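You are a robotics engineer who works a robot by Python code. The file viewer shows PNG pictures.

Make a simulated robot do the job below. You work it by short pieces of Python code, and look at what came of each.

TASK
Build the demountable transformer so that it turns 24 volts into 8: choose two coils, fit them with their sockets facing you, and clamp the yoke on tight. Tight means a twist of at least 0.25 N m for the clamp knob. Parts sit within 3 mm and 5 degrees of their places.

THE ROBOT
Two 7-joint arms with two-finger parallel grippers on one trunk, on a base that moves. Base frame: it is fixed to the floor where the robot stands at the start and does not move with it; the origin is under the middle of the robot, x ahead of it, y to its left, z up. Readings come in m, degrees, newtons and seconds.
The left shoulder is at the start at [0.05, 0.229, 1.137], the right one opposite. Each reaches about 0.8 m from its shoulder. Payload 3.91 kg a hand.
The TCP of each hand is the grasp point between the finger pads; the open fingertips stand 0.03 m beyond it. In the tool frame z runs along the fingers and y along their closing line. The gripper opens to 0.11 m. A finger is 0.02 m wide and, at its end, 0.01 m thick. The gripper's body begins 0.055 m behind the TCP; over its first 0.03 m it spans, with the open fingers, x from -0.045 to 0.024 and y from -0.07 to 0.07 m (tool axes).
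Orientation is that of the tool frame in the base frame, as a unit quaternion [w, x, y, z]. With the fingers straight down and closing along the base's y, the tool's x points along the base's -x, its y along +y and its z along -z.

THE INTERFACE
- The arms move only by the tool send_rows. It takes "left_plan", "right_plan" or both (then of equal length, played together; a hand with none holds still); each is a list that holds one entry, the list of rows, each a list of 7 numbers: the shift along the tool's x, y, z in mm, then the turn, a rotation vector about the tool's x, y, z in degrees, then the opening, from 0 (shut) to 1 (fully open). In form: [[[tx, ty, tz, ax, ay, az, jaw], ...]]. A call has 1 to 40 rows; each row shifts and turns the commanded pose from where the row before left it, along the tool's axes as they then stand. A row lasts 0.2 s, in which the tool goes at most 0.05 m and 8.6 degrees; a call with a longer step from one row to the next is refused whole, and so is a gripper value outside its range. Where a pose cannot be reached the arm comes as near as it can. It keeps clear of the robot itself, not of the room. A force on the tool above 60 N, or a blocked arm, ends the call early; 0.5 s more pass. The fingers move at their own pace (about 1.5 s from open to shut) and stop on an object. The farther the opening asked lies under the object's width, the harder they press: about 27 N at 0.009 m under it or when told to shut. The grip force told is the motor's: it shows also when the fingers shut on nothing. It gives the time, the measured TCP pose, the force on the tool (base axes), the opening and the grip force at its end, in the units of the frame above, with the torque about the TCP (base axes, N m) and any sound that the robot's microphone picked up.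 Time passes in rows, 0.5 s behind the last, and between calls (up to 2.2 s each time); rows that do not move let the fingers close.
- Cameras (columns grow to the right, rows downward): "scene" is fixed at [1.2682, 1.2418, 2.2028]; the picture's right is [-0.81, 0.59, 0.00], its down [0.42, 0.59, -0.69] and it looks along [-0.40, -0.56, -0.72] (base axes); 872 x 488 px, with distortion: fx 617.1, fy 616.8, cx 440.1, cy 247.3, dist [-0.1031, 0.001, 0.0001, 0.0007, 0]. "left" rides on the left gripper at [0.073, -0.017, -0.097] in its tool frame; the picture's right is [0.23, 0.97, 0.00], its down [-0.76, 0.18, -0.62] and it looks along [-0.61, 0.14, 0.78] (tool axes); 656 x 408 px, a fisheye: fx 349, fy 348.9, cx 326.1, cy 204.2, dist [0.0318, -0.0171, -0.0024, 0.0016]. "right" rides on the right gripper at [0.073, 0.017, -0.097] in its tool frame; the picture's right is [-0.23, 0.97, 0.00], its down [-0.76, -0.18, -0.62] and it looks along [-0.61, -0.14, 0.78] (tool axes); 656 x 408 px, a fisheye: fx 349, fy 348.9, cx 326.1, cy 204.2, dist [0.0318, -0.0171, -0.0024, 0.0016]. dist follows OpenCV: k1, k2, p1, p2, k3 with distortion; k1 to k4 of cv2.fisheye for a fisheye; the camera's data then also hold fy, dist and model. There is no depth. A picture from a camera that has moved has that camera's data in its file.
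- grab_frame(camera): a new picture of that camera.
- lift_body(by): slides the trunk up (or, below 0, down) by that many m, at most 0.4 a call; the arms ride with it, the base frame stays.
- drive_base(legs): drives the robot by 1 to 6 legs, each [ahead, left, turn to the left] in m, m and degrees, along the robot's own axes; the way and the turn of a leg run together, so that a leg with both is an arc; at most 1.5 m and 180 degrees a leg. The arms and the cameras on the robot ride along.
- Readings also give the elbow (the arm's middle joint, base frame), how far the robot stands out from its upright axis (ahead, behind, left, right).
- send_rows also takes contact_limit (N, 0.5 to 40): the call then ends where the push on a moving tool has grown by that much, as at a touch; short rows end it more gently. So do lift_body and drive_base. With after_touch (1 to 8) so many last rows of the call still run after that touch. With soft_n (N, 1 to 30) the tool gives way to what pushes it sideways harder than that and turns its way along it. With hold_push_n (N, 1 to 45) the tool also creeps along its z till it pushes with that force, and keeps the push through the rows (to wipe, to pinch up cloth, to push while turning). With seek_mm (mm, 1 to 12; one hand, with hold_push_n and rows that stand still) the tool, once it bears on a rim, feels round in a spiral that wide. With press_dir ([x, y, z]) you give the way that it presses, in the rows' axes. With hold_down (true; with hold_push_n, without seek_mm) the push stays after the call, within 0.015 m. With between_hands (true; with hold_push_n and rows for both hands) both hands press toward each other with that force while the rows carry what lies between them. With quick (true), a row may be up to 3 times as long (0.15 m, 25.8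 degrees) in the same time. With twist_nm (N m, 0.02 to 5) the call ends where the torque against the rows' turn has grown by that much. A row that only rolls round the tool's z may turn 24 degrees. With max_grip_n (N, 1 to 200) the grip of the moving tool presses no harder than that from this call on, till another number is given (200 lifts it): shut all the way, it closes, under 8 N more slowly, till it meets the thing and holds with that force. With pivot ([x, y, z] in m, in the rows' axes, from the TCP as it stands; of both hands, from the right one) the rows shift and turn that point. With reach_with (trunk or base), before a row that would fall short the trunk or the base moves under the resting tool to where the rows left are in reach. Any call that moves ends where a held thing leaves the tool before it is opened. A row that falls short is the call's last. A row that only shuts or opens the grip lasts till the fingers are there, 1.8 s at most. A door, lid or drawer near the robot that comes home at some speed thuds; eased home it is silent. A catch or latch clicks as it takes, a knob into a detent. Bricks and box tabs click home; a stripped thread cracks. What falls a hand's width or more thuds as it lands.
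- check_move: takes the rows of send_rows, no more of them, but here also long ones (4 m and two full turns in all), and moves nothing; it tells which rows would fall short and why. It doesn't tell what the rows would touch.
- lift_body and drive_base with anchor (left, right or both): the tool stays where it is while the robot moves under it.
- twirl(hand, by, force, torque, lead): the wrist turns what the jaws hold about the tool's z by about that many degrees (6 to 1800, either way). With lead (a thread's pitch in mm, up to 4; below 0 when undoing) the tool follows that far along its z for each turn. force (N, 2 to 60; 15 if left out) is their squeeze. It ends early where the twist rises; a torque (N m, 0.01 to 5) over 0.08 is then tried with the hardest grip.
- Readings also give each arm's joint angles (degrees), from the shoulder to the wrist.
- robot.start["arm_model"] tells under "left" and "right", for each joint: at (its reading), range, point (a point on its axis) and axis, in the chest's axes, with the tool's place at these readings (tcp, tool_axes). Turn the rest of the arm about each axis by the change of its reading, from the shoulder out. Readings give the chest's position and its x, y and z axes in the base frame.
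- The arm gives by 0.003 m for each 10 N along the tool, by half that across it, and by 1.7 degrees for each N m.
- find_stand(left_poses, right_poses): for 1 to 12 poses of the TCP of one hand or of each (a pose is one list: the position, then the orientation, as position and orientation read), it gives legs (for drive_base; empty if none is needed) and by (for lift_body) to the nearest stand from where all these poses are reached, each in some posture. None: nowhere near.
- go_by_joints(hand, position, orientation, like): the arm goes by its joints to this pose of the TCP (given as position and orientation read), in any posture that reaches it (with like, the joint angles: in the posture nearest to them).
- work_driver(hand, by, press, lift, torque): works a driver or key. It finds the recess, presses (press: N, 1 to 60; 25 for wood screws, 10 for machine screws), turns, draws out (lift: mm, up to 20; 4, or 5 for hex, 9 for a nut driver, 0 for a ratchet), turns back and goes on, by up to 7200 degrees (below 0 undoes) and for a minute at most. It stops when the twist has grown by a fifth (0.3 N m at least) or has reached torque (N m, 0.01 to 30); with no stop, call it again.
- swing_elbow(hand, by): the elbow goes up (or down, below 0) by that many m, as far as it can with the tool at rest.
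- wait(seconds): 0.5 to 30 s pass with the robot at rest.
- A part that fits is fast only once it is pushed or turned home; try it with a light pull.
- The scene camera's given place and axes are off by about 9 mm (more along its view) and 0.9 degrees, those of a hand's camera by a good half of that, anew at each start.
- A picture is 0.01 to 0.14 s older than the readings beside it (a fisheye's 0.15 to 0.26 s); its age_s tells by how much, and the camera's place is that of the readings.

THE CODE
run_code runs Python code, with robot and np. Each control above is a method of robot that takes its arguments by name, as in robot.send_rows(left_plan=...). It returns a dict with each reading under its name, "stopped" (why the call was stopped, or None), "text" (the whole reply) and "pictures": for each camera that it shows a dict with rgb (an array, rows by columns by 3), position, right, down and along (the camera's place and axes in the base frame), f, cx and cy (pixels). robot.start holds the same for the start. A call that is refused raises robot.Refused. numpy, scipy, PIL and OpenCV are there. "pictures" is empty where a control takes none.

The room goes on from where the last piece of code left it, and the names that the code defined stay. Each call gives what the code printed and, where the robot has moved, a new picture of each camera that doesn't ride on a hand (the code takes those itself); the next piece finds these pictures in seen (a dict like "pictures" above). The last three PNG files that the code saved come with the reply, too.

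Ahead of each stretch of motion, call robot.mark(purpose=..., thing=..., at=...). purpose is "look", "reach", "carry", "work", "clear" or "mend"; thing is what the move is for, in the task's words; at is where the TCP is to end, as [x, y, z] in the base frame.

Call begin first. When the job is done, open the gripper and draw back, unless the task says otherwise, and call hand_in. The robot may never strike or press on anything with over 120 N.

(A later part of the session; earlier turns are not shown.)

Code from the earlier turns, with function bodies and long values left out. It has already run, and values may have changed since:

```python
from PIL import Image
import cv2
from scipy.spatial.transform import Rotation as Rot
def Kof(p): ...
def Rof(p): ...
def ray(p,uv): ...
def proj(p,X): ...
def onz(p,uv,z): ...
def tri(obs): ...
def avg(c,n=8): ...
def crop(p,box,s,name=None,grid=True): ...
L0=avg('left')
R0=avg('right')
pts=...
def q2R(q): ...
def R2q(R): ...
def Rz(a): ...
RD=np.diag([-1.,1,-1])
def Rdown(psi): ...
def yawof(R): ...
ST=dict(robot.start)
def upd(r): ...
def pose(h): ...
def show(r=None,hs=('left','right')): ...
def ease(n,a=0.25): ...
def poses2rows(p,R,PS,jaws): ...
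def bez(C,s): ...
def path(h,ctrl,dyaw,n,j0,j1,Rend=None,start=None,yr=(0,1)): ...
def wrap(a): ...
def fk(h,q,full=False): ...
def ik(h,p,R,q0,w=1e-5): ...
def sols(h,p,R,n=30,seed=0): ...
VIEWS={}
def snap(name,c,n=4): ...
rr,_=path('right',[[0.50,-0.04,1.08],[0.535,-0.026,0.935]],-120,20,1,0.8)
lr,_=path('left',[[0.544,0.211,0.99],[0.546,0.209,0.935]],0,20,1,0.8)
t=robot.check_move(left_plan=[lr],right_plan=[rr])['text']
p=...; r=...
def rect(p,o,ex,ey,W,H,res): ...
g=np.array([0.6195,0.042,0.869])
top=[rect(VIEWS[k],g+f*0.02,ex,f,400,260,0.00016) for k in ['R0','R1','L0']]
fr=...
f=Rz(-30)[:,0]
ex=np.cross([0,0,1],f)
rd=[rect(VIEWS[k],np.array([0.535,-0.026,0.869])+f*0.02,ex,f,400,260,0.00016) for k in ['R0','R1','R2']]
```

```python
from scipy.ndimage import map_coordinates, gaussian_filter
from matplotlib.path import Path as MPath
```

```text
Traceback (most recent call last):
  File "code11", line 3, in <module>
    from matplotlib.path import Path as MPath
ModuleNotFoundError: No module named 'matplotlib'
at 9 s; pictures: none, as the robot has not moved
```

```python
from scipy.ndimage import map_coordinates, gaussian_filter
import time
PR={};SG={}
def addp(k,v,s): PR[k]=float(v);SG[k]=(float(v),s)
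for k,v,s in [('zt',.809,.01),('ca',.028,.003),('cf',.028,.003),('cb',.028,.003),('ch',.015,.002),('cH',.06,.004),('ct',.003,.002),
 ('s',.048,.003),('lw',.014,.002),('lz',.108,.005),('bx',.10,.005),('by0',.045,.005),('by1',.06,.005),('bh',.008,.003),('ez',.04,.004),('ex',.028,.004),('ey',.026,.003),('sr',.0035,.001),('sz',.155,.005),
 ('yl',.062,.004),('yw',.014,.002),('yH',.031,.004),('yh',.0045,.002),('kr',.018,.003),('kH',.018,.004),('kh',.004,.002),('TW',.75,.02),('TD',.6,.02)]: addp(k,v,s)
OBJ={}
def addobj(n,typ,x,y,a,z=0,frame=None,free=False,sz=None):
    OBJ[n]=dict(typ=typ,frame=frame)
    addp(n+'.x',x,.02);addp(n+'.y',y,.02);addp(n+'.a',a,20)
    addp(n+'.z',z,sz or (.02 if free else 0));addp(n+'.rx',0,3 if free else 0);addp(n+'.ry',0,3 if free else 0)
addobj('red','coil',.535,-.026,-30);addobj('blue','coil',.5465,.208,-45);addobj('green','coil',.6195,.042,-140)
addobj('core','core',.7095,.4105,16);addobj('yoke','yoke',.4212,.2924,104);addobj('knob','knob',.483,.095,0);addobj('table','table',.309,.4285,16)
for c,(a,b) in dict(left=(.004,.5),right=(.004,.5),scene=(.009,.9)).items():
    for i in range(3): addp(f'{c}.t{i}',0,a);addp(f'{c}.r{i}',0,b)
MT={'left':np.array([.0735,-.017,-.097]),'right':np.array([.0735,.017,-.097])}
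MR={c:Rot.from_matrix([p['tR'].T@Rof(p) for p in VIEWS.values() if p['cam']==c]).mean().as_matrix() for c in MT}
def rv(v): return cv2.Rodrigues(np.radians(np.array(v,float)))[0]
def g3(Q,k): return np.array([Q[k+'0'],Q[k+'1'],Q[k+'2']])
def regview(v):
    for i in range(3): addp(f'{v}.t{i}',0,.0005);addp(f'{v}.r{i}',0,.1)
def toolpose(Q,v):
    p=VIEWS[v]; return p['tp']+g3(Q,v+'.t'),rv(g3(Q,v+'.r'))@p['tR']
def campose(Q,v):
    p=VIEWS[v];c=p['cam']
    if c=='scene': return p['position']+g3(Q,'scene.t'),rv(g3(Q,'scene.r'))@Rof(p)
    t,R=toolpose(Q,v); return t+R@(MT[c]+g3(Q,c+'.t')),R@rv(g3(Q,c+'.r'))@MR[c]
def cam(v,Q=None):
    t,R=campose(Q or PR,v); p=dict(VIEWS[v]); p.update(position=t,right=R[:,0],down=R[:,1],along=R[:,2]); return p
def pj(p,t,R,X):
    Xc=(X-t)@R;k=p['dist']
    if p['model']=='fisheye':
        r=np.hypot(Xc[:,0],Xc[:,1]); th=np.arctan2(r,Xc[:,2]);t2=th*th
        s=th*(1+t2*(k[0]+t2*(k[1]+t2*(k[2]+t2*k[3]))))/np.maximum(r,1e-12); x=Xc[:,0]*s;y=Xc[:,1]*s
    else:
        a=Xc[:,0]/Xc[:,2];b=Xc[:,1]/Xc[:,2];r2=a*a+b*b;s=1+k[0]*r2+k[1]*r2*r2
        x=a*s+2*k[2]*a*b+k[3]*(r2+2*a*a);y=b*s+k[2]*(r2+2*b*b)+2*k[3]*a*b
    return np.c_[p['f']*x+p['cx'],p['fy']*y+p['cy']]
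def objpose(Q,n,v=None):
    R=rv([Q[n+'.rx'],Q[n+'.ry'],0])@rv([0,0,Q[n+'.a']]); t=np.array([Q[n+'.x'],Q[n+'.y'],Q[n+'.z']]); fr=OBJ[n]['frame']
    if fr is None: return t+[0,0,Q['zt']],R
    vv=v if VIEWS[v]['cam']==fr else VIEWS[v]['mate']
    tt,tR=toolpose(Q,vv); tR=tR@RD   # upright frame riding on the tool
    return tt+tR@t,tR@R
def rectl(x0,x1,y0,y1,z):
    c=[(x0,y0,z),(x1,y0,z),(x1,y1,z),(x0,y1,z)]; return [(c[i],c[(i+1)%4]) for i in range(4)]
def ngon(r,z,n,ph=0):
    c=[(r*np.cos(2*np.pi*(i+ph)/n),r*np.sin(2*np.pi*(i+ph)/n),z) for i in range(n)]; return [(c[i],c[(i+1)%n]) for i in range(n)]
def edges(Q,typ,cl):
    if typ=='coil':
        a,f,b,h,H=Q['ca'],Q['cf'],Q['cb'],Q['ch'],Q['cH']; E=rectl(-b,f,-a,a,H)+rectl(-h,h,-h,h,H)+rectl(-b,f,-a,a,0)
        del E[5]
    elif typ=='core':
        s,w,z=Q['s'],Q['lw'],Q['lz'];E=[]
        for c in(-s,s):
            E+=rectl(c-w,c+w,-w,w,z)+[((c+i*w,j*w,Q['ez']+.003),(c+i*w,j*w,z)) for i in(-1,1) for j in(-1,1)]
        E+=rectl(-Q['bx'],Q['bx'],-Q['by0'],Q['by1'],Q['bh'])+rectl(-Q['bx'],Q['bx'],-Q['by0'],Q['by1'],0)
        n=np.array([-cl[1],cl[0]]);n=n/np.linalg.norm(n)*Q['sr']
        E+=[((i*n[0],i*n[1],Q['ez']+.005),(i*n[0],i*n[1],Q['sz']-.015)) for i in(-1,1)]
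    elif typ=='yoke':
        E=rectl(-Q['yl'],Q['yl'],-Q['yw'],Q['yw'],Q['yH'])+ngon(Q['yh'],Q['yH'],16)
    elif typ=='knob':
        r=Q['kr']/np.cos(np.pi/8);T=ngon(r,Q['kH'],8,.5);B=ngon(r,0,8,.5);E=T+B+[(B[i][0],T[i][0]) for i in range(8)]+ngon(Q['kh'],Q['kH'],16)
    elif typ=='table':
        E=[((0,0,0),(Q['TW'],0,0)),((0,-Q['TD'],0),(Q['TW'],-Q['TD'],0)),((0,0,0),(0,-Q['TD'],0))]
    return np.array(E,float)
def boxes(Q,typ):
    if typ=='coil':
        a,f,b,H,t=Q['ca'],Q['cf'],Q['cb'],Q['cH'],Q['ct']; return [(-b,f,-a,a,0,t),(-b,f,-a,a,H-t,H),(-b+.002,f,-a+.002,a-.002,0,H)]
    if typ=='core':
        s,w=Q['s'],Q['lw'];B=[(-Q['bx'],Q['bx'],-Q['by0'],Q['by1'],0,Q['bh']),(-s,s,-w,w,0,Q['ez'])]
        for c in(-s,s): B+=[(c-w,c+w,-w,w,0,Q['lz']),(c-Q['ex'],c+Q['ex'],-Q['ey'],Q['ey'],0,Q['ez'])]
        r=Q['sr']*.65; return B+[(-r,r,-r,r,0,Q['sz'])]
    if typ=='yoke': return [(-Q['yl'],Q['yl'],-Q['yw'],Q['yw'],0.005,Q['yH'])]
    if typ=='knob':
        r=Q['kr'];e=r*np.tan(np.pi/8); return [(-r,r,-e,e,0,Q['kH'],a) for a in(0,45,90,135)]
    return []
def hit(o,X,b,eps=2e-4):
    if len(b)>6: R=Rz(b[6]);o=o@R;X=X@R
    lo=np.array(b[0:6:2])+eps;hi=np.array(b[1:6:2])-eps;d=X-o;d=np.where(np.abs(d)<1e-12,1e-12,d)
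    t0=(lo-o)/d;t1=(hi-o)/d;a=np.minimum(t0,t1).max(1);c=np.maximum(t0,t1).min(1); return (a<c)&(a<1)&(c>0)
BODY={'left':[(0,345),(20,275),(45,225),(62,208),(100,214),(140,232),(250,257),(400,279),(548,288),(578,362),(590,408),(0,408)],
      'right':[(656,345),(618,280),(600,235),(582,214),(545,220),(505,230),(400,250),(250,273),(105,281),(80,355),(65,408),(656,408)]}
SEE={};OCC={};EXCL={}
def visible(Q,v,X,uv):
    p=VIEWS[v];t,R=campose(Q,v);H,W=p['rgb'].shape[:2]
    ok=(uv[:,0]>4)&(uv[:,0]<W-5)&(uv[:,1]>4)&(uv[:,1]<H-5)&(((X-t)@R)[:,2]>0.01)
    m=np.zeros((H,W),np.uint8)
    for poly in ([BODY[p['cam']]] if p['cam']!='scene' else [])+EXCL.get(v,[]): cv2.fillPoly(m,[np.array(poly,np.int32)],1)
    m=cv2.dilate(m,np.ones((5,5),np.uint8)); ok&=m[np.clip(uv[:,1],0,H-1).astype(int),np.clip(uv[:,0],0,W-1).astype(int)]==0
    for n in SEE[v]+OCC.get(v,[]):
        ot,oR=objpose(Q,n,v)
        for b in boxes(Q,OBJ[n]['typ']): ok&=~hit((t-ot)@oR,(X-ot)@oR,b)
    for h,((ot,oR),w) in p['hands'].items():
        B=[(-.012,.012,w/2-.001,w/2+.012,-.06,.033),(-.012,.012,-w/2-.012,-w/2+.001,-.06,.033),(-.012,.012,w/2,w/2+.019,-.06,.006),(-.012,.012,-w/2-.019,-w/2,-.06,.006)]
        if h!=p['cam']: B+=[(-.05,.028,-.075,.075,-.2,-.053),(0,.1,-.045,.045,-.14,-.075)]
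        for b in B: ok&=~hit((t-ot)@oR,(X-ot)@oR,b)
    return ok
def samples(Q,v,n,step=3):
    p=VIEWS[v];t,R=campose(Q,v);ot,oR=objpose(Q,n,v);typ=OBJ[n]['typ'];cl=(t-ot)@oR;E=edges(Q,typ,cl)@oR.T+ot
    L=np.linalg.norm(pj(p,t,R,E[:,0])-pj(p,t,R,E[:,1]),axis=1);I=[];S=[]
    for i,l in enumerate(L):
        if typ=='core' and 16<=i<24:   # base plate: keep the outline only
            out=[cl[1]<-Q['by0'],cl[0]>Q['bx'],cl[1]>Q['by1'],cl[0]<-Q['bx']][(i-16)%4]
            if out==(i<20): continue
        k=int(np.clip(l/step,1,24)); m=min(.45,2/max(l,1)); I+=[i]*k;S+=list(m+(1-2*m)*(np.arange(k)+.5)/k)
    I=np.array(I);S=np.array(S);D=E[I,1]-E[I,0];X=E[I,0]+S[:,None]*D;uv=pj(p,t,R,X);d=pj(p,t,R,X+D*1e-3)-uv;d/=np.linalg.norm(d,axis=1,keepdims=True)+1e-12
    ok=visible(Q,v,X,uv); return I[ok],S[ok],uv[ok],np.c_[-d[:,1],d[:,0]][ok]
def measure(Q,v,n,rng,thr=5):
    p=VIEWS[v]
    if 'sm' not in p: p['sm']=gaussian_filter(p['rgb'].astype(float),(.6,.6,0))
    I,S,uv,N=samples(Q,v,n)
    if len(I)==0: return None
    o=np.arange(-rng-1,rng+1.01,.25);T=np.c_[N[:,1],-N[:,0]];pr=0
    for dt in(-1,0,1):
        G=uv[:,None]+o[None,:,None]*N[:,None]+dt*T[:,None]
        pr=pr+np.stack([map_coordinates(p['sm'][...,c],[G[...,1],G[...,0]],order=1,mode='nearest') for c in range(3)],-1)/3
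    g=np.linalg.norm(pr[:,4:]-pr[:,:-4],axis=2);oo=o[2:-2];j=(g*np.exp(-.5*(oo/rng)**2)).argmax(1);r=np.arange(len(j))
    for _ in range(3):
        j=np.clip(j,1,len(oo)-2);j=j+np.argmax([g[r,j-1],g[r,j],g[r,j+1]],0)-1
    ok=(j>1)&(j<len(oo)-2);j=np.clip(j,2,len(oo)-3);a,b,c=g[r,j-2],g[r,j],g[r,j+2];ok&=b>thr
    off=oo[j]+.5*np.clip(.5*(a-c)/np.minimum(a-2*b+c,-1e-6),-1,1)
    return (v,n,I[ok],S[ok],(uv+off[:,None]*N)[ok],N[ok],np.minimum(1,b[ok]/20)) if ok.any() else None
def resid(Q,m):
    v,n,I,S,uv,N,w=m;t,R=campose(Q,v);ot,oR=objpose(Q,n,v);E=edges(Q,OBJ[n]['typ'],(t-ot)@oR)@oR.T+ot
    return ((pj(VIEWS[v],t,R,E[I,0]+S[:,None]*(E[I,1]-E[I,0]))-uv)*N).sum(1)*w*(0.4 if n=='table' else 1)
PTS=[]
def ptres(Q,views):
    o=[]
    for v,n,fn,uv,w in PTS:
        if v in views:
            t,R=campose(Q,v);ot,oR=toolpose(Q,v) if n=='tool' else objpose(Q,n,v);o+=list((pj(VIEWS[v],t,R,(oR@np.array(fn(Q),float)+ot)[None])[0]-uv)*w)
    return np.array(o)
DIM={'coil':['ca','cf','cb','ch','cH'],'core':['s','lw','lz','bx','by0','by1','bh','sr'],'yoke':['yl','yw','yH','yh'],'knob':['kr','kH','kh'],'table':['TD']}
def dep(m,k):
    v,n=m[:2];a=k.split('.')[0]; return k=='zt' or k in DIM[OBJ[n]['typ']] or ('.' in k and a in(v,n,VIEWS[v]['cam'],VIEWS[v].get('mate')))
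SD={}
def fit(views,keys=None,rngs=(5,3,2,1.5),sig=1.0):
    keys=[k for k in (keys or PR) if SG[k][1]>0];sg=np.array([SG[k][1] for k in keys]);mu=np.array([SG[k][0] for k in keys])
    for rg in rngs:
        M=[m for m in(measure(PR,v,n,rg) for v in views for n in SEE[v]) if m]
        for it in range(3):
            r0=[resid(PR,m) for m in M];ix=np.r_[0,np.cumsum([len(r) for r in r0])];p0=ptres(PR,views);J=np.zeros((ix[-1]+len(p0),len(keys)))
            for c,k in enumerate(keys):
                Q=dict(PR);Q[k]+=sg[c]*1e-3
                for i,m in enumerate(M):
                    if dep(m,k): J[ix[i]:ix[i+1],c]=(resid(Q,m)-r0[i])*1e3
                if len(p0): J[ix[-1]:,c]=(ptres(Q,views)-p0)*1e3
            r=np.concatenate(r0);w=np.r_[1/(1+(r/(.3*rg))**2),np.ones(len(p0))]/sig**2;r=np.r_[r,p0]
            x=(np.array([PR[k] for k in keys])-mu)/sg;A=J.T@(J*w[:,None])+np.eye(len(keys));dx=-np.linalg.solve(A,J.T@(w*r)+x)
            for c,k in enumerate(keys): PR[k]+=dx[c]*sg[c]
    SD.update(zip(keys,np.sqrt(np.diag(np.linalg.inv(A)))*sg))
    print(' '.join('%s/%s:%d,%.2f'%(m[0],m[1],len(m[2]),np.median(np.abs(resid(PR,m)))) for m in M)); return M
def pp(*pre):
    for a in pre:
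        ks=[k for k in PR if (k.split('.')[0]==a and '.' in k) or (a=='dims' and '.' not in k)]
        print(a,' '.join(('%s=%.2f(%.2f)'%(k.split('.')[-1],PR[k]*s,SD.get(k,0)*s)) for k in ks if SG[k][1]>0 for s in [1 if ('.' in k and k.split('.')[1][0] in 'ar') else 1000]))
def overlay(v,box=None,s=2,name=None):
    p=VIEWS[v];box=box or (0,0,p['rgb'].shape[1],p['rgb'].shape[0]);im=crop(p,box,s)
    for n in SEE[v]:
        for u in samples(PR,v,n,2)[2]: cv2.circle(im,(int((u[0]-box[0]+.5)*s),int((u[1]-box[1]+.5)*s)),1,(0,255,255),-1)
    if name: Image.fromarray(im).save(name)
    return im
for v in ['L0','R0','L1','L2','R2']: regview(v)
SEE.update(L0=['red','green','blue','core','yoke','knob','table'],R0=['red','green','core','yoke','knob','table'],L1=['blue','core','yoke','table'],L2=['blue','core','yoke','table'],R2=['red','knob','table'],S0=['red','blue','core','yoke','knob','table'])
cp={'secTop_nb':lambda Q:(-Q['s']-Q['lw'],-Q['lw'],Q['lz']),'secTop_nf':lambda Q:(-Q['s']-Q['lw'],Q['lw'],Q['lz']),'priTop_fb':lambda Q:(Q['s']+Q['lw'],-Q['lw'],Q['lz']),'stud':lambda Q:(0,0,Q['sz']),
 'base_nb':lambda Q:(-Q['bx'],-Q['by0'],Q['bh']),'base_nf':lambda Q:(-Q['bx'],Q['by1'],Q['bh']),'ledge_f':lambda Q:(-Q['s']-Q['ex'],Q['ey'],Q['ez']),'ledge_b':lambda Q:(-Q['s']-Q['ex'],-Q['ey'],Q['ez'])}
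for k,fn in cp.items():
    for p,uv in pts[k]: PTS.append(('R0' if p is R0 else 'L0' if p is L0 else 'S0','core',fn,np.array(uv),1))
for v,uv in [('L0',(206.5,18)),('R0',(573,64)),('S0',(482.5,253.7)),('L1',(459.7,68.7)),('L2',(537.7,114.3))]: PTS.append((v,'yoke',lambda Q:(0,0,Q['yH']),np.array(uv),1))
for v,uv in [('L0',(60,57.4)),('R0',(430.2,123.3)),('S0',(427.5,227.2)),('R2',(146.3,26.2))]: PTS.append((v,'knob',lambda Q:(0,0,Q['kH']),np.array(uv),1))
for v,n,uv in [('R0','red',(372,181.5)),('R2','red',(277.7,81.5)),('S0','red',(399.7,208)),('L0','blue',(150,134)),('L1','blue',(303.2,107.5)),('L2','blue',(352.5,167.8))]: PTS.append((v,n,lambda Q:(-Q['cb'],Q['ca'],Q['cH']),np.array(uv),.5))
X=onz(VIEWS['R2'],[(129.5,45),(153,53)],.827);PR['knob.a']=np.degrees(np.arctan2(*(X[1]-X[0])[1::-1]))%45;print(PR['knob.a'])
t0=time.time();ALLV=['L0','R0','L1','L2','R2','S0'];M=fit(ALLV,rngs=(8,6,4,3,2,1.5));print(time.time()-t0)
pp('dims','red','green','blue','core','yoke','knob','table','left','right','scene','L0','L1','L2','R0','R2');print(ptres(PR,ALLV).round(1))
overlay('R0',(240,20,656,290),3,'a.png');overlay('L1',(200,0,600,290),3,'b.png');overlay('R2',(100,0,500,260),3,'c.png');
```

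```text
21.005044094202802
L0/red:19,0.39 L0/green:71,0.23 L0/blue:63,0.39 L0/core:98,0.28 L0/yoke:56,0.17 L0/knob:50,0.26 L0/table:20,0.17 R0/red:93,0.27 R0/green:73,0.21 R0/core:117,0.15 R0/yoke:76,0.18 R0/knob:52,0.18 R0/table:50,0.09 L1/blue:155,0.15 L1/core:55,0.15 L1/yoke:73,0.18 L1/table:14,0.09 L2/blue:175,0.15 L2/core:20,0.13 L2/yoke:89,0.14 L2/table:13,0.21 R2/red:80,0.20 R2/knob:24,0.77 R2/table:9,0.30 S0/red:31,0.24 S0/blue:38,0.23 S0/core:92,0.15 S0/yoke:42,0.18 S0/knob:30,0.17 S0/table:60,0.08
5.394625902175903
dims zt=796.13(2.78) ca=28.14(0.11) cf=27.71(0.20) cb=28.02(0.19) ch=15.30(0.09) cH=62.16(0.41) ct=3.00(2.00) s=47.86(0.49) lw=14.86(0.18) lz=110.14(0.65) bx=99.48(0.61) by0=44.60(0.40) by1=58.18(0.64) bh=8.77(0.82) ez=39.62(1.71) ex=25.52(1.57) ey=26.07(0.76) sr=3.78(0.35) sz=155.32(1.70) yl=62.58(0.21) yw=14.98(0.10) yH=31.47(0.52) yh=4.34(0.14) kr=17.73(0.19) kH=18.01(0.63) kh=3.29(0.29) TW=750.00(20.00) TD=608.44(1.57)
red x=535.65(0.68) y=-30.45(0.54) a=-31.72(0.38)
green x=621.60(0.80) y=39.77(0.63) a=-139.58(0.85)
blue x=548.48(0.69) y=209.69(0.65) a=-43.84(0.22)
core x=709.65(1.03) y=415.49(0.92) a=15.21(0.24)
yoke x=418.60(0.74) y=296.42(0.73) a=94.68(0.20)
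knob x=481.68(0.64) y=95.50(0.54) a=-0.10(2.26)
table x=310.38(1.21) y=438.75(1.34) a=15.45(0.18)
left t0=1.63(0.74) r0=-0.53(0.11) t1=1.74(0.98) r1=0.13(0.11) t2=1.13(2.69) r2=0.05(0.14)
right t0=1.93(0.82) r0=0.49(0.14) t1=-0.75(1.01) r1=0.77(0.14) t2=-3.27(2.69) r2=0.14(0.14)
scene t0=3.43(5.58) r0=0.31(0.18) t1=2.43(4.48) r1=-0.00(0.20) t2=-0.31(6.42) r2=-0.13(0.15)
L0 t0=0.00(0.48) r0=-0.04(0.09) t1=-0.04(0.48) r1=-0.01(0.09) t2=-0.01(0.44) r2=0.03(0.08)
L1 t0=-0.10(0.37) r0=-0.04(0.08) t1=0.07(0.37) r1=0.07(0.08) t2=-0.03(0.38) r2=-0.02(0.07)
L2 t0=0.03(0.38) r0=0.08(0.08) t1=-0.04(0.38) r1=-0.02(0.08) t2=0.02(0.39) r2=-0.01(0.07)
R0 t0=0.01(0.50) r0=-0.04(0.10) t1=-0.03(0.50) r1=0.03(0.09) t2=-0.15(0.46) r2=-0.05(0.09)
R2 t0=0.04(0.50) r0=-0.01(0.09) t1=0.03(0.49) r1=-0.02(0.10) t2=0.20(0.46) r2=0.04(0.09)
[ 0.5  0.  -0.7 -0.4 -0.1  0.   0.4 -0.5  0.3  0.2 -0.   0.1 -0.5  0.1
 -0.2 -0.2 -0.1  0.1  0.1  0.1  1.5  0.5  0.1 -0.9 -1.5  0.3 -2.4 -0.1
 -1.  -0.2  0.3 -0.2  0.1  0.   0.3 -0.   0.1 -0.2  0.1  0.1  0.1 -0.1
  0.1  0.  -0.   0.2  0.2 -0.2  0.2  0.  -0.   0.2 -0.   0.3 -1.   0.7
  0.3  0.8 -1.6  1.2  0.1 -0.1  0.5  0.3 -0.1  0.3 -0.1  0.3]
at 9 s; pictures: a.png, b.png, c.png
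```

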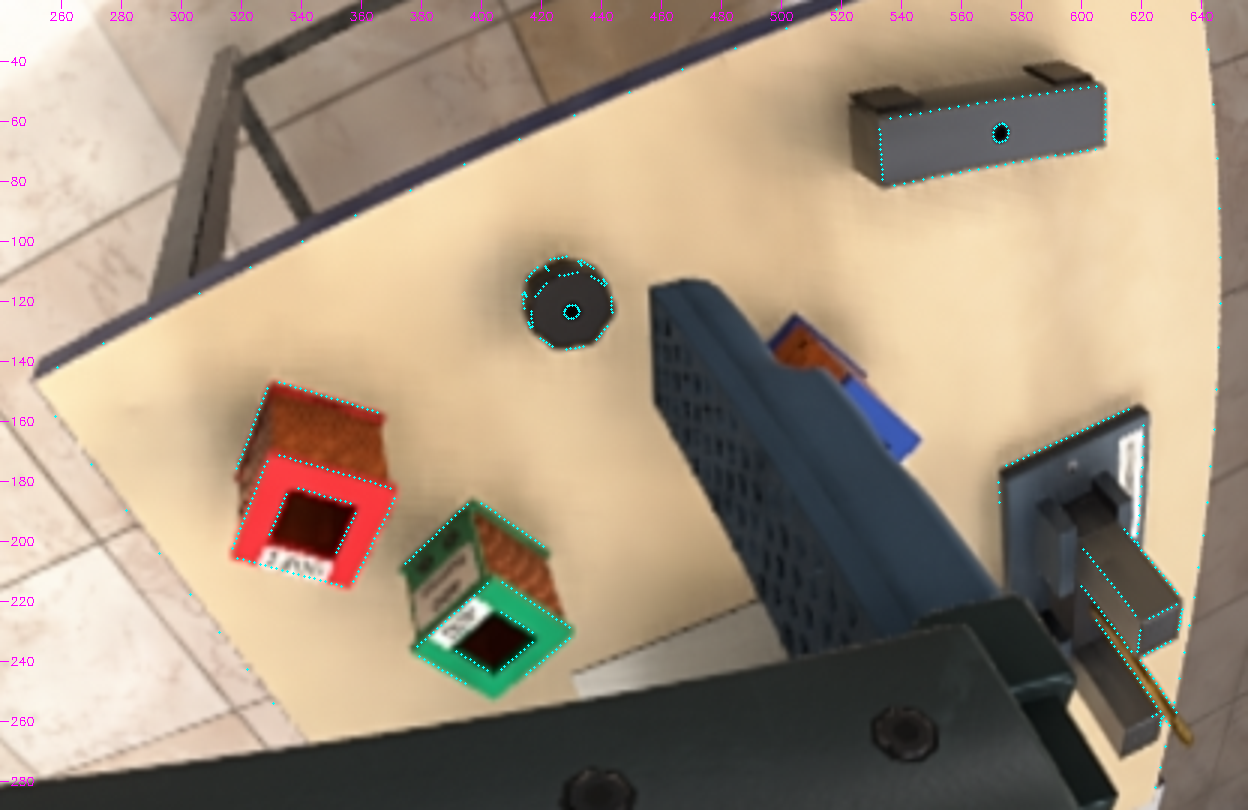

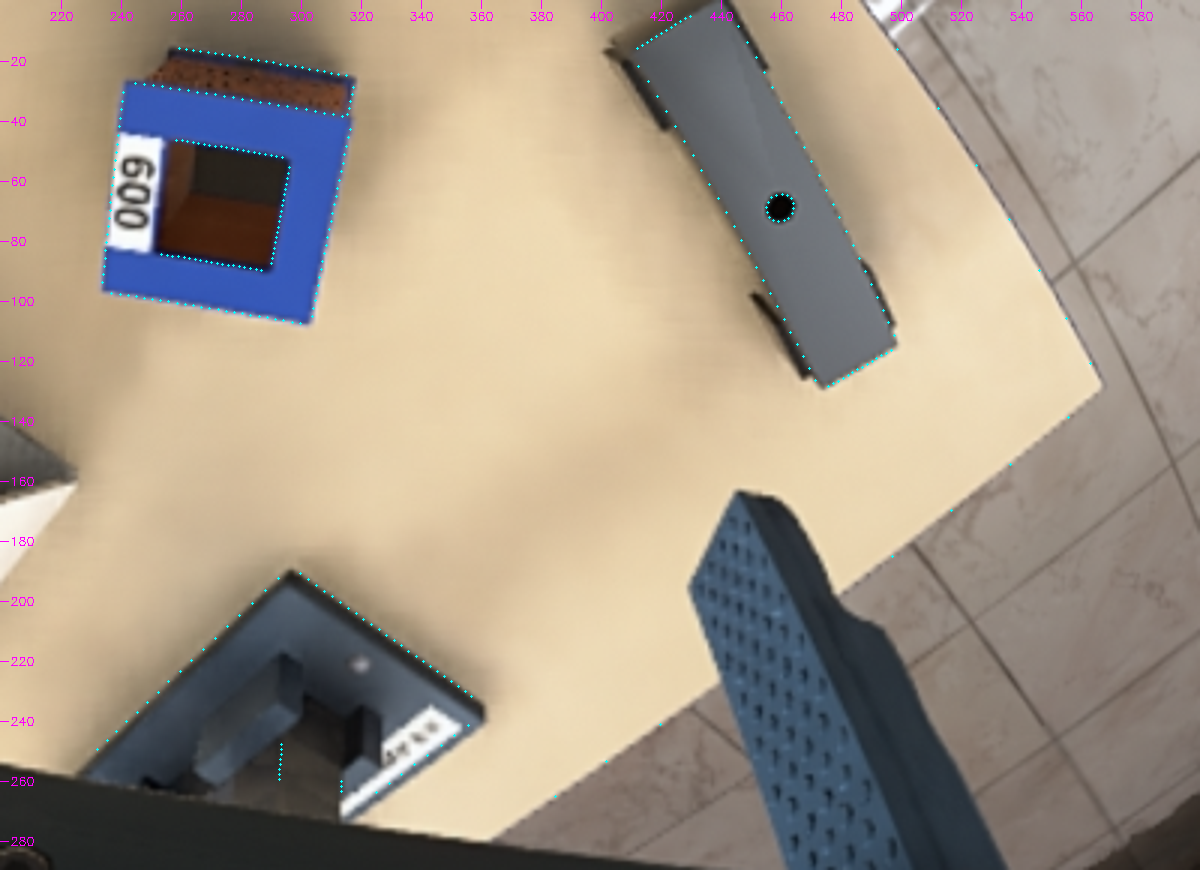

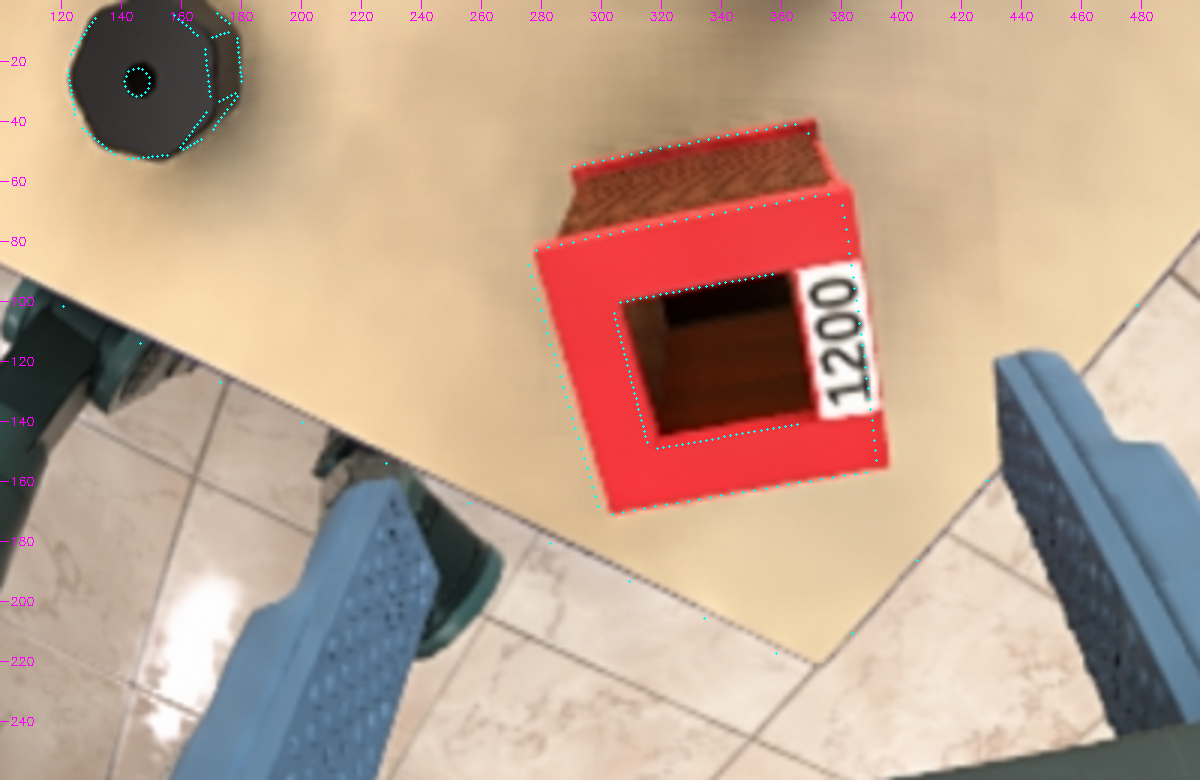

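```python
for k,v,s in [('fx',.007,.003),('fz',.03,.001),('gx',.024,.001),('gy1',.058,.01),('gy2',.025,.01),('gz1',-.065,.01),('gz2',-.065,.01),('gx2',.024,.003)]: addp(k,v,s)
def fing(v,uvs,w=.5):
    ww=VIEWS[v]['w']
    for (i,j),uv in zip([(1,-1),(-1,-1),(1,1),(-1,1)],uvs):
        if uv: PTS.append((v,'tool',(lambda Q,i=i,j=j:(i*Q['fx'],j*ww/2,Q['fz'])),np.array(uv),w))
fing('L0',[(193.5,112),None,(446,163.5),(430,195)]);fing('L2',[(216.5,116),None,(426,158.5),(410,191)])
fing('R0',[(208,165),(225.5,196),(457,116),None]);fing('R2',[(232,160),(246.5,191.5),(431.5,119),None])
fs=[lambda Q:(Q['gx2'],-Q['gy1'],Q['gz1']),lambda Q:(Q['gx'],-Q['gy2'],Q['gz2']),lambda Q:(Q['gx'],Q['gy2'],Q['gz2']),lambda Q:(Q['gx2'],Q['gy1'],Q['gz1'])]
for v,uvs in [('L0',[(100.5,268),(205.5,291.3),(462,323),(533.7,325)]),('R0',[(123,317.5),(192.7,315.2),(439.3,286),(541.5,264.2)])]:
    for f,uv in zip(fs,uvs): PTS.append((v,'tool',f,np.array(uv),.7))
for (i,j),uv in zip([(1,1),(1,-1),(-1,-1)],[(383.5,61.5),(396,155),(303,170.8)]):
    PTS.append(('R2','red',(lambda Q,i=i,j=j:(Q['cf'] if i>0 else -Q['cb'],j*Q['ca'],Q['cH'])),np.array(uv),1))
def regview(v):
    for i in range(3): addp(f'{v}.t{i}',0,.0007);addp(f'{v}.r{i}',0,.15)
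for v in ALLV[:-1]: regview(v)
M=fit(ALLV,rngs=(8,6,5,4,3,2,1.5))
pp('dims','red','green','blue','core','yoke','knob','table','left','right','scene','L0','L1','L2','R0','R2');print(ptres(PR,ALLV).round(1))
overlay('R0',(240,20,656,290),3,'a.png');overlay('L0',(0,0,400,290),3,'b.png');overlay('R2',(100,0,500,260),3,'c.png');
```

```text
L0/red:19,0.27 L0/green:71,0.25 L0/blue:58,0.30 L0/core:99,0.25 L0/yoke:57,0.16 L0/knob:54,0.24 L0/table:24,0.13 R0/red:93,0.25 R0/green:72,0.18 R0/core:103,0.11 R0/yoke:76,0.18 R0/knob:54,0.40 R0/table:50,0.09 L1/blue:154,0.16 L1/core:55,0.18 L1/yoke:73,0.19 L1/table:14,0.12 L2/blue:174,0.15 L2/core:20,0.12 L2/yoke:89,0.15 L2/table:13,0.24 R2/red:140,0.20 R2/knob:78,0.48 R2/table:17,0.39 S0/red:31,0.20 S0/blue:38,0.24 S0/core:93,0.14 S0/yoke:42,0.18 S0/knob:26,0.12 S0/table:70,0.12
dims zt=797.77(1.35) ca=28.10(0.11) cf=27.81(0.18) cb=28.00(0.17) ch=15.24(0.09) cH=62.29(0.41) ct=3.00(2.00) s=47.99(0.53) lw=14.83(0.18) lz=110.00(0.67) bx=99.71(0.62) by0=44.77(0.42) by1=57.87(0.63) bh=8.56(0.81) ez=39.41(1.70) ex=25.48(1.57) ey=26.06(0.76) sr=3.79(0.35) sz=155.10(1.70) yl=62.47(0.21) yw=14.96(0.10) yH=31.32(0.53) yh=4.34(0.14) kr=18.10(0.15) kH=18.71(0.52) kh=3.86(0.17) TW=750.00(20.00) TD=605.01(1.60) fx=9.33(0.31) fz=30.17(0.93) gx=23.58(0.74) gy1=44.82(0.84) gy2=24.47(0.41) gz1=-62.69(1.20) gz2=-62.91(1.14) gx2=23.32(0.93)
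red x=536.95(0.56) y=-30.75(0.53) a=-31.15(0.26)
green x=622.65(0.70) y=39.45(0.61) a=-139.67(0.84)
blue x=549.43(0.51) y=209.56(0.46) a=-43.78(0.21)
core x=710.58(0.97) y=415.27(0.81) a=15.24(0.24)
yoke x=419.61(0.56) y=296.03(0.56) a=94.72(0.20)
knob x=482.31(0.54) y=95.35(0.49) a=-13.50(1.52)
table x=311.53(1.08) y=437.60(1.25) a=15.59(0.16)
left t0=0.23(0.49) r0=-0.38(0.10) t1=1.78(0.35) r1=0.19(0.13) t2=-0.81(1.07) r2=0.02(0.14)
right t0=1.12(0.52) r0=0.57(0.12) t1=-0.79(0.38) r1=0.73(0.14) t2=-3.98(1.07) r2=0.08(0.14)
scene t0=2.51(5.64) r0=0.21(0.18) t1=5.25(4.37) r1=-0.10(0.20) t2=2.02(6.32) r2=-0.13(0.14)
L0 t0=-0.01(0.60) r0=0.02(0.11) t1=0.16(0.59) r1=0.01(0.12) t2=-0.28(0.57) r2=0.01(0.10)
L1 t0=-0.21(0.47) r0=-0.09(0.11) t1=-0.30(0.46) r1=0.10(0.11) t2=-0.23(0.46) r2=-0.03(0.10)
L2 t0=-0.10(0.43) r0=0.12(0.11) t1=-0.75(0.44) r1=-0.02(0.11) t2=-0.20(0.44) r2=0.01(0.10)
R0 t0=0.12(0.62) r0=0.01(0.12) t1=-0.07(0.59) r1=-0.01(0.13) t2=0.19(0.58) r2=-0.07(0.12)
R2 t0=0.17(0.60) r0=0.11(0.13) t1=0.91(0.56) r1=-0.03(0.13) t2=0.57(0.48) r2=0.03(0.13)
[ 0.6  0.1 -0.7 -0.4 -0.1  0.   0.4 -0.5  0.2  0.2 -0.   0.1 -0.5  0.2
 -0.2 -0.2 -0.1  0.1  0.   0.1  1.4  0.4 -0.  -1.  -1.5  0.3 -2.6 -0.1
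 -1.  -0.3  0.3 -0.2  0.1  0.1  0.3 -0.1  0.1 -0.2  0.1  0.1  0.2 -0.2
  0.   0.  -0.1  0.1  0.1 -0.2  0.1 -0.1  0.2  0.   0.1  0.2 -0.   0.
  0.2  0.7 -0.2  0.9  0.2 -0.   0.5  0.3 -0.1  0.2 -0.1  0.3  0.1  0.4
 -0.5  0.  -0.4  0.5  0.6  0.4 -0.7  0.  -0.2  0.5  1.2 -0.2  0.1  0.3
 -0.5 -0.   0.1 -0.2  0.1  0.5 -0.4  0.5 -0.   0.1 -0.   0.3  0.3 -0.1
  0.2 -0.2  0.2  0.3  0.1  0.  -0.2 -0.3 -0.  -0.2 -0.4  0.9  0.   0.4
  0.3  0.4]
at 9 s; pictures: a.png, b.png, c.png
```

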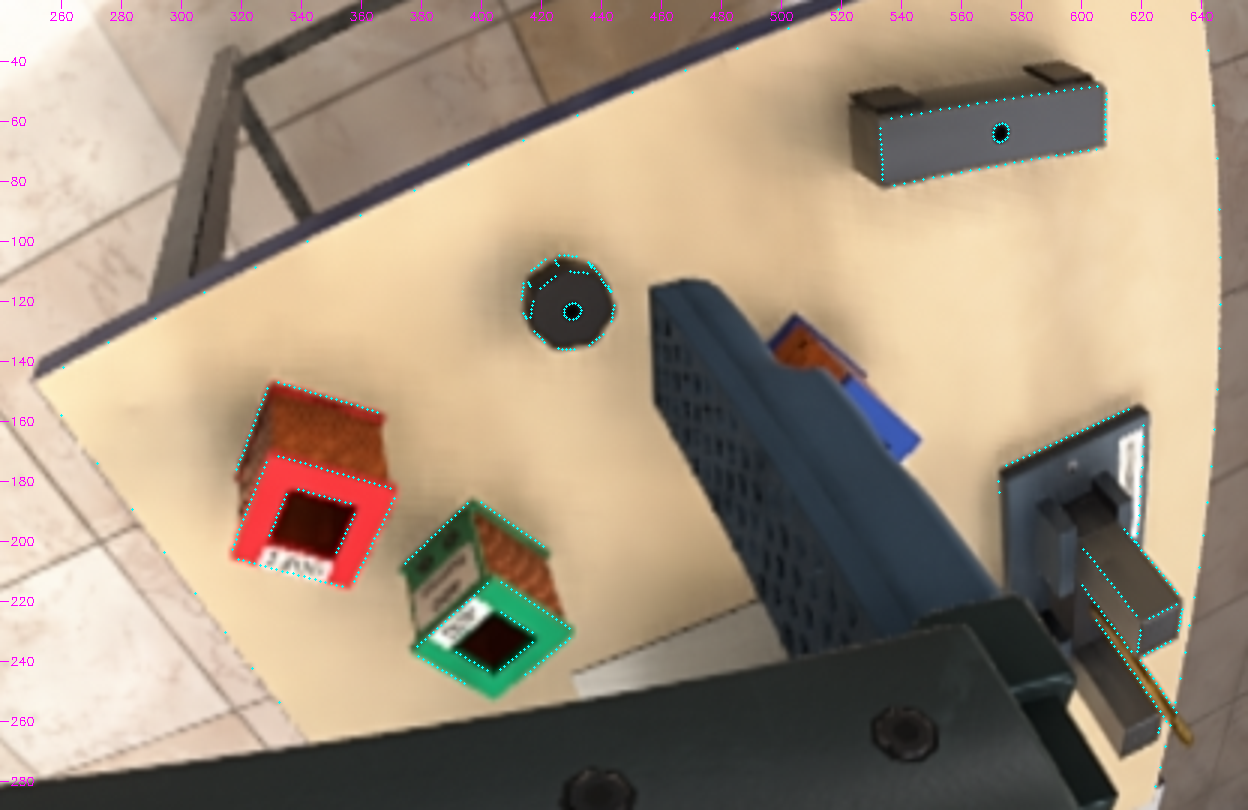

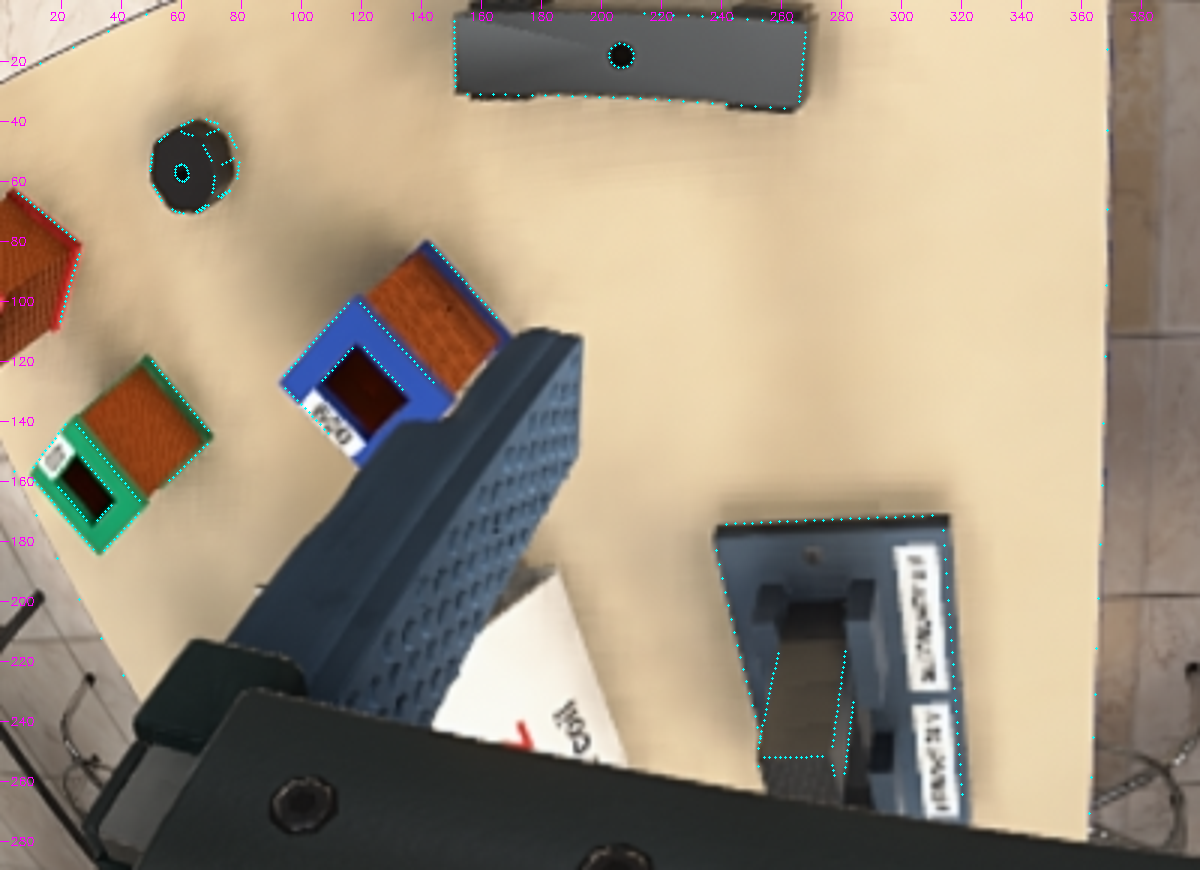

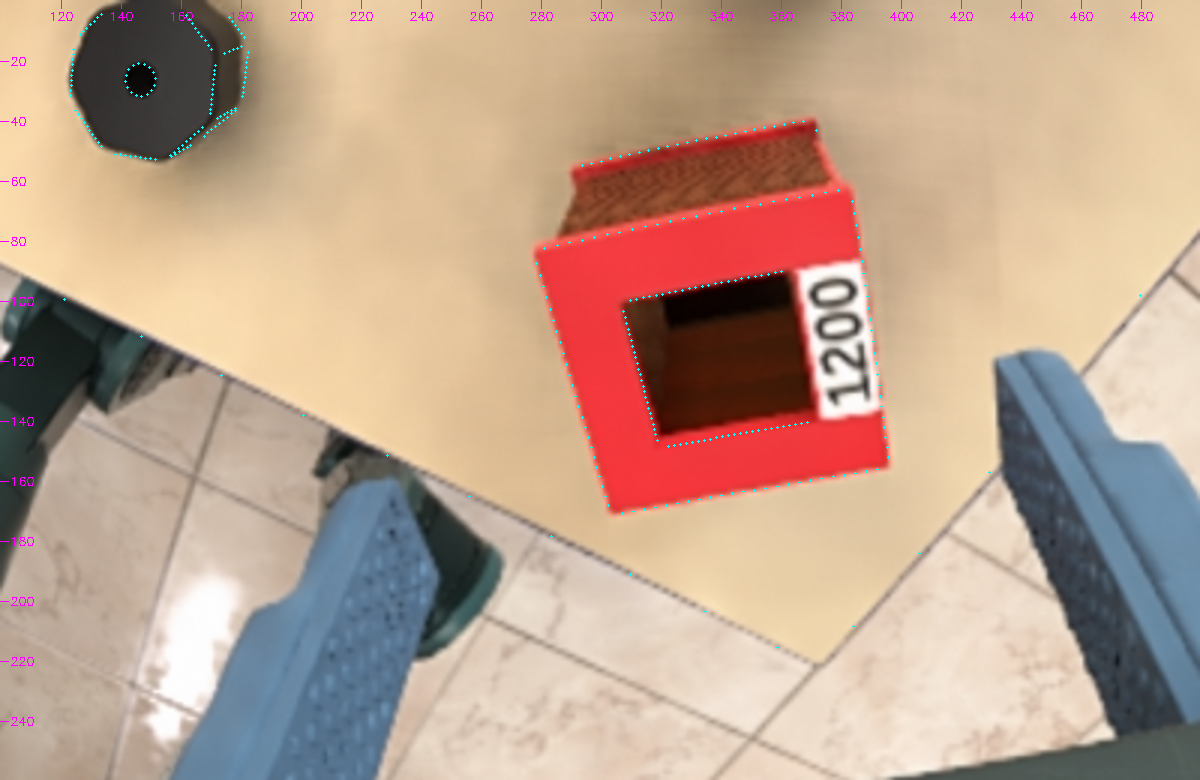

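```python
def virt(c,t,R,X,w=0.088):
    base=VIEWS['L2' if c=='left' else 'R2'];p=dict(base);p.update(tp=np.array(t,float),tR=R,hands={c:((np.array(t,float),R),w)});VIEWS['V']=p;regview('V');SEE['V']=[]
    X=np.array(X,float).reshape(-1,3);ct,cR=campose(PR,'V');uv=pj(p,ct,cR,X);return uv.round(0),visible(PR,'V',X,uv),np.linalg.norm(X-ct,axis=1)
gt,gR=objpose(PR,'green');lab=[gt+gR@[.022,y,.062] for y in(-.012,.012)]
for t,a in [([.515,.165,.985],0),([.515,.165,.985],15),([.52,.16,.97],10),([.52,.16,.97],-10),([.52,.15,.98],0),([.51,.16,.97],-20)]: print(t,a,*virt('left',t,Rdown(a),lab))
print(robot.find_stand(left_poses=[[.6227,.0395,.858]+R2q(Rdown(-49.7)),[.6227,.0395,.96]+R2q(Rdown(-49.7))])['text'])
crop(VIEWS['R2'],(110,0,195,65),12,'a.png');
```

```text
[0.515, 0.165, 0.985] 0 [[139. 155.]
 [122. 168.]] [False  True] [0.2961 0.312 ]
[0.515, 0.165, 0.985] 15 [[117. 111.]
 [ 96. 120.]] [ True  True] [0.2859 0.3009]
[0.52, 0.16, 0.97] 10 [[121. 132.]
 [ 99. 143.]] [ True  True] [0.2735 0.289 ]
[0.52, 0.16, 0.97] -10 [[157. 186.]
 [141. 201.]] [False False] [0.2864 0.3032]
[0.52, 0.15, 0.98] 0 [[153. 156.]
 [134. 169.]] [False False] [0.284  0.2994]
[0.51, 0.16, 0.97] -20 [[184. 217.]
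 [172. 232.]] [False False] [0.2973 0.3146]
legs: [[0.15, -0.075, 0.0]]
by: 0.0
at 9 s; pictures: scene, a.png
```

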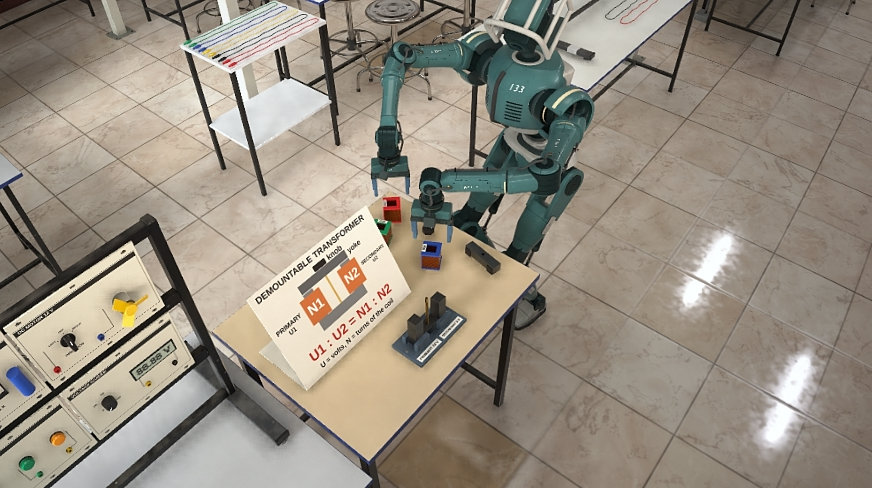

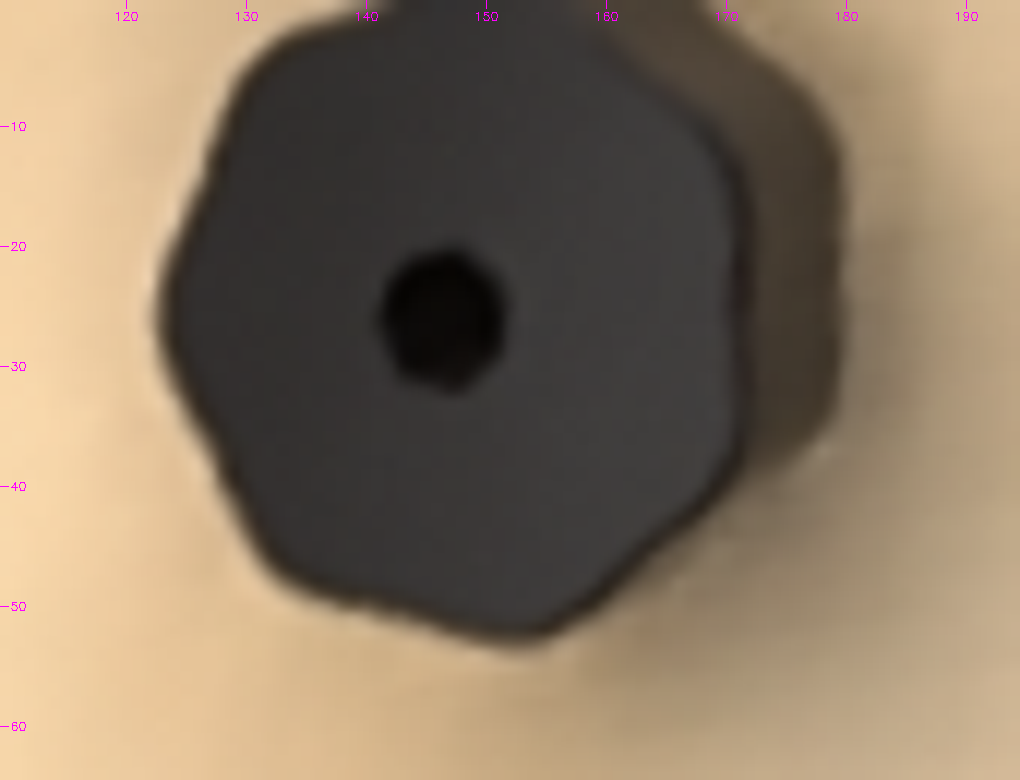

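```python
def tpose(v): return toolpose(PR,v)
rt,rR=objpose(PR,'red');tg=np.array([rt[0],rt[1],0.859])
rr,_=path('right',[[tg[0],tg[1],0.92],[tg[0],tg[1],0.9],tg],0,8,.8,.75,Rend=Rdown(PR['red.a']-90),start=tpose('R2'),yr=(0,.6))
lr,_=path('left',[[0.52,0.16,0.97]],-33,8,.8,.8)
t=robot.check_move(left_plan=[lr],right_plan=[rr])['text'];print(t)
if t.startswith('every'):
    robot.mark(purpose='reach',thing='red 1200-turn coil and green coil',at=list(tg))
    r=upd(robot.send_rows(left_plan=[lr],right_plan=[rr]));show(r)
    p=snap('L3','left');crop(p,(0,0,656,408),2,'a.png')
    p=snap('R3','right');crop(p,(0,0,656,408),2,'b.png')
    regview('L3');regview('R3');f=gR[:,0]
    Image.fromarray(rect(cam('L3'),gt+[0,0,.062]+f*0.02,np.cross([0,0,1],f),f,500,300,0.00016)).save('c.png')
```

```text
every row is in reach
stopped: None t 11.2
left [0.52   0.1596 0.9722] yaw 12.17 z [ 0.0038  0.0024 -1.    ] F [0.7, -0.2, 0.0] T [-0.01, -0.04, 0.02] w 0.0894 0.0 [97.0, 33.3, -95.9, 85.5, 95.8, -88.3, 63.9]
right [ 0.5343 -0.03    0.8593] yaw -120.77 z [ 0.002  -0.0035 -1.    ] F [0.5, 0.8, -0.7] T [-0.02, 0.0, -0.02] w 0.0848 0.0 [100.8, 3.6, -127.8, 67.0, -63.1, 61.9, -6.3]
at 11 s; pictures: scene, a.png, b.png, c.png
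```

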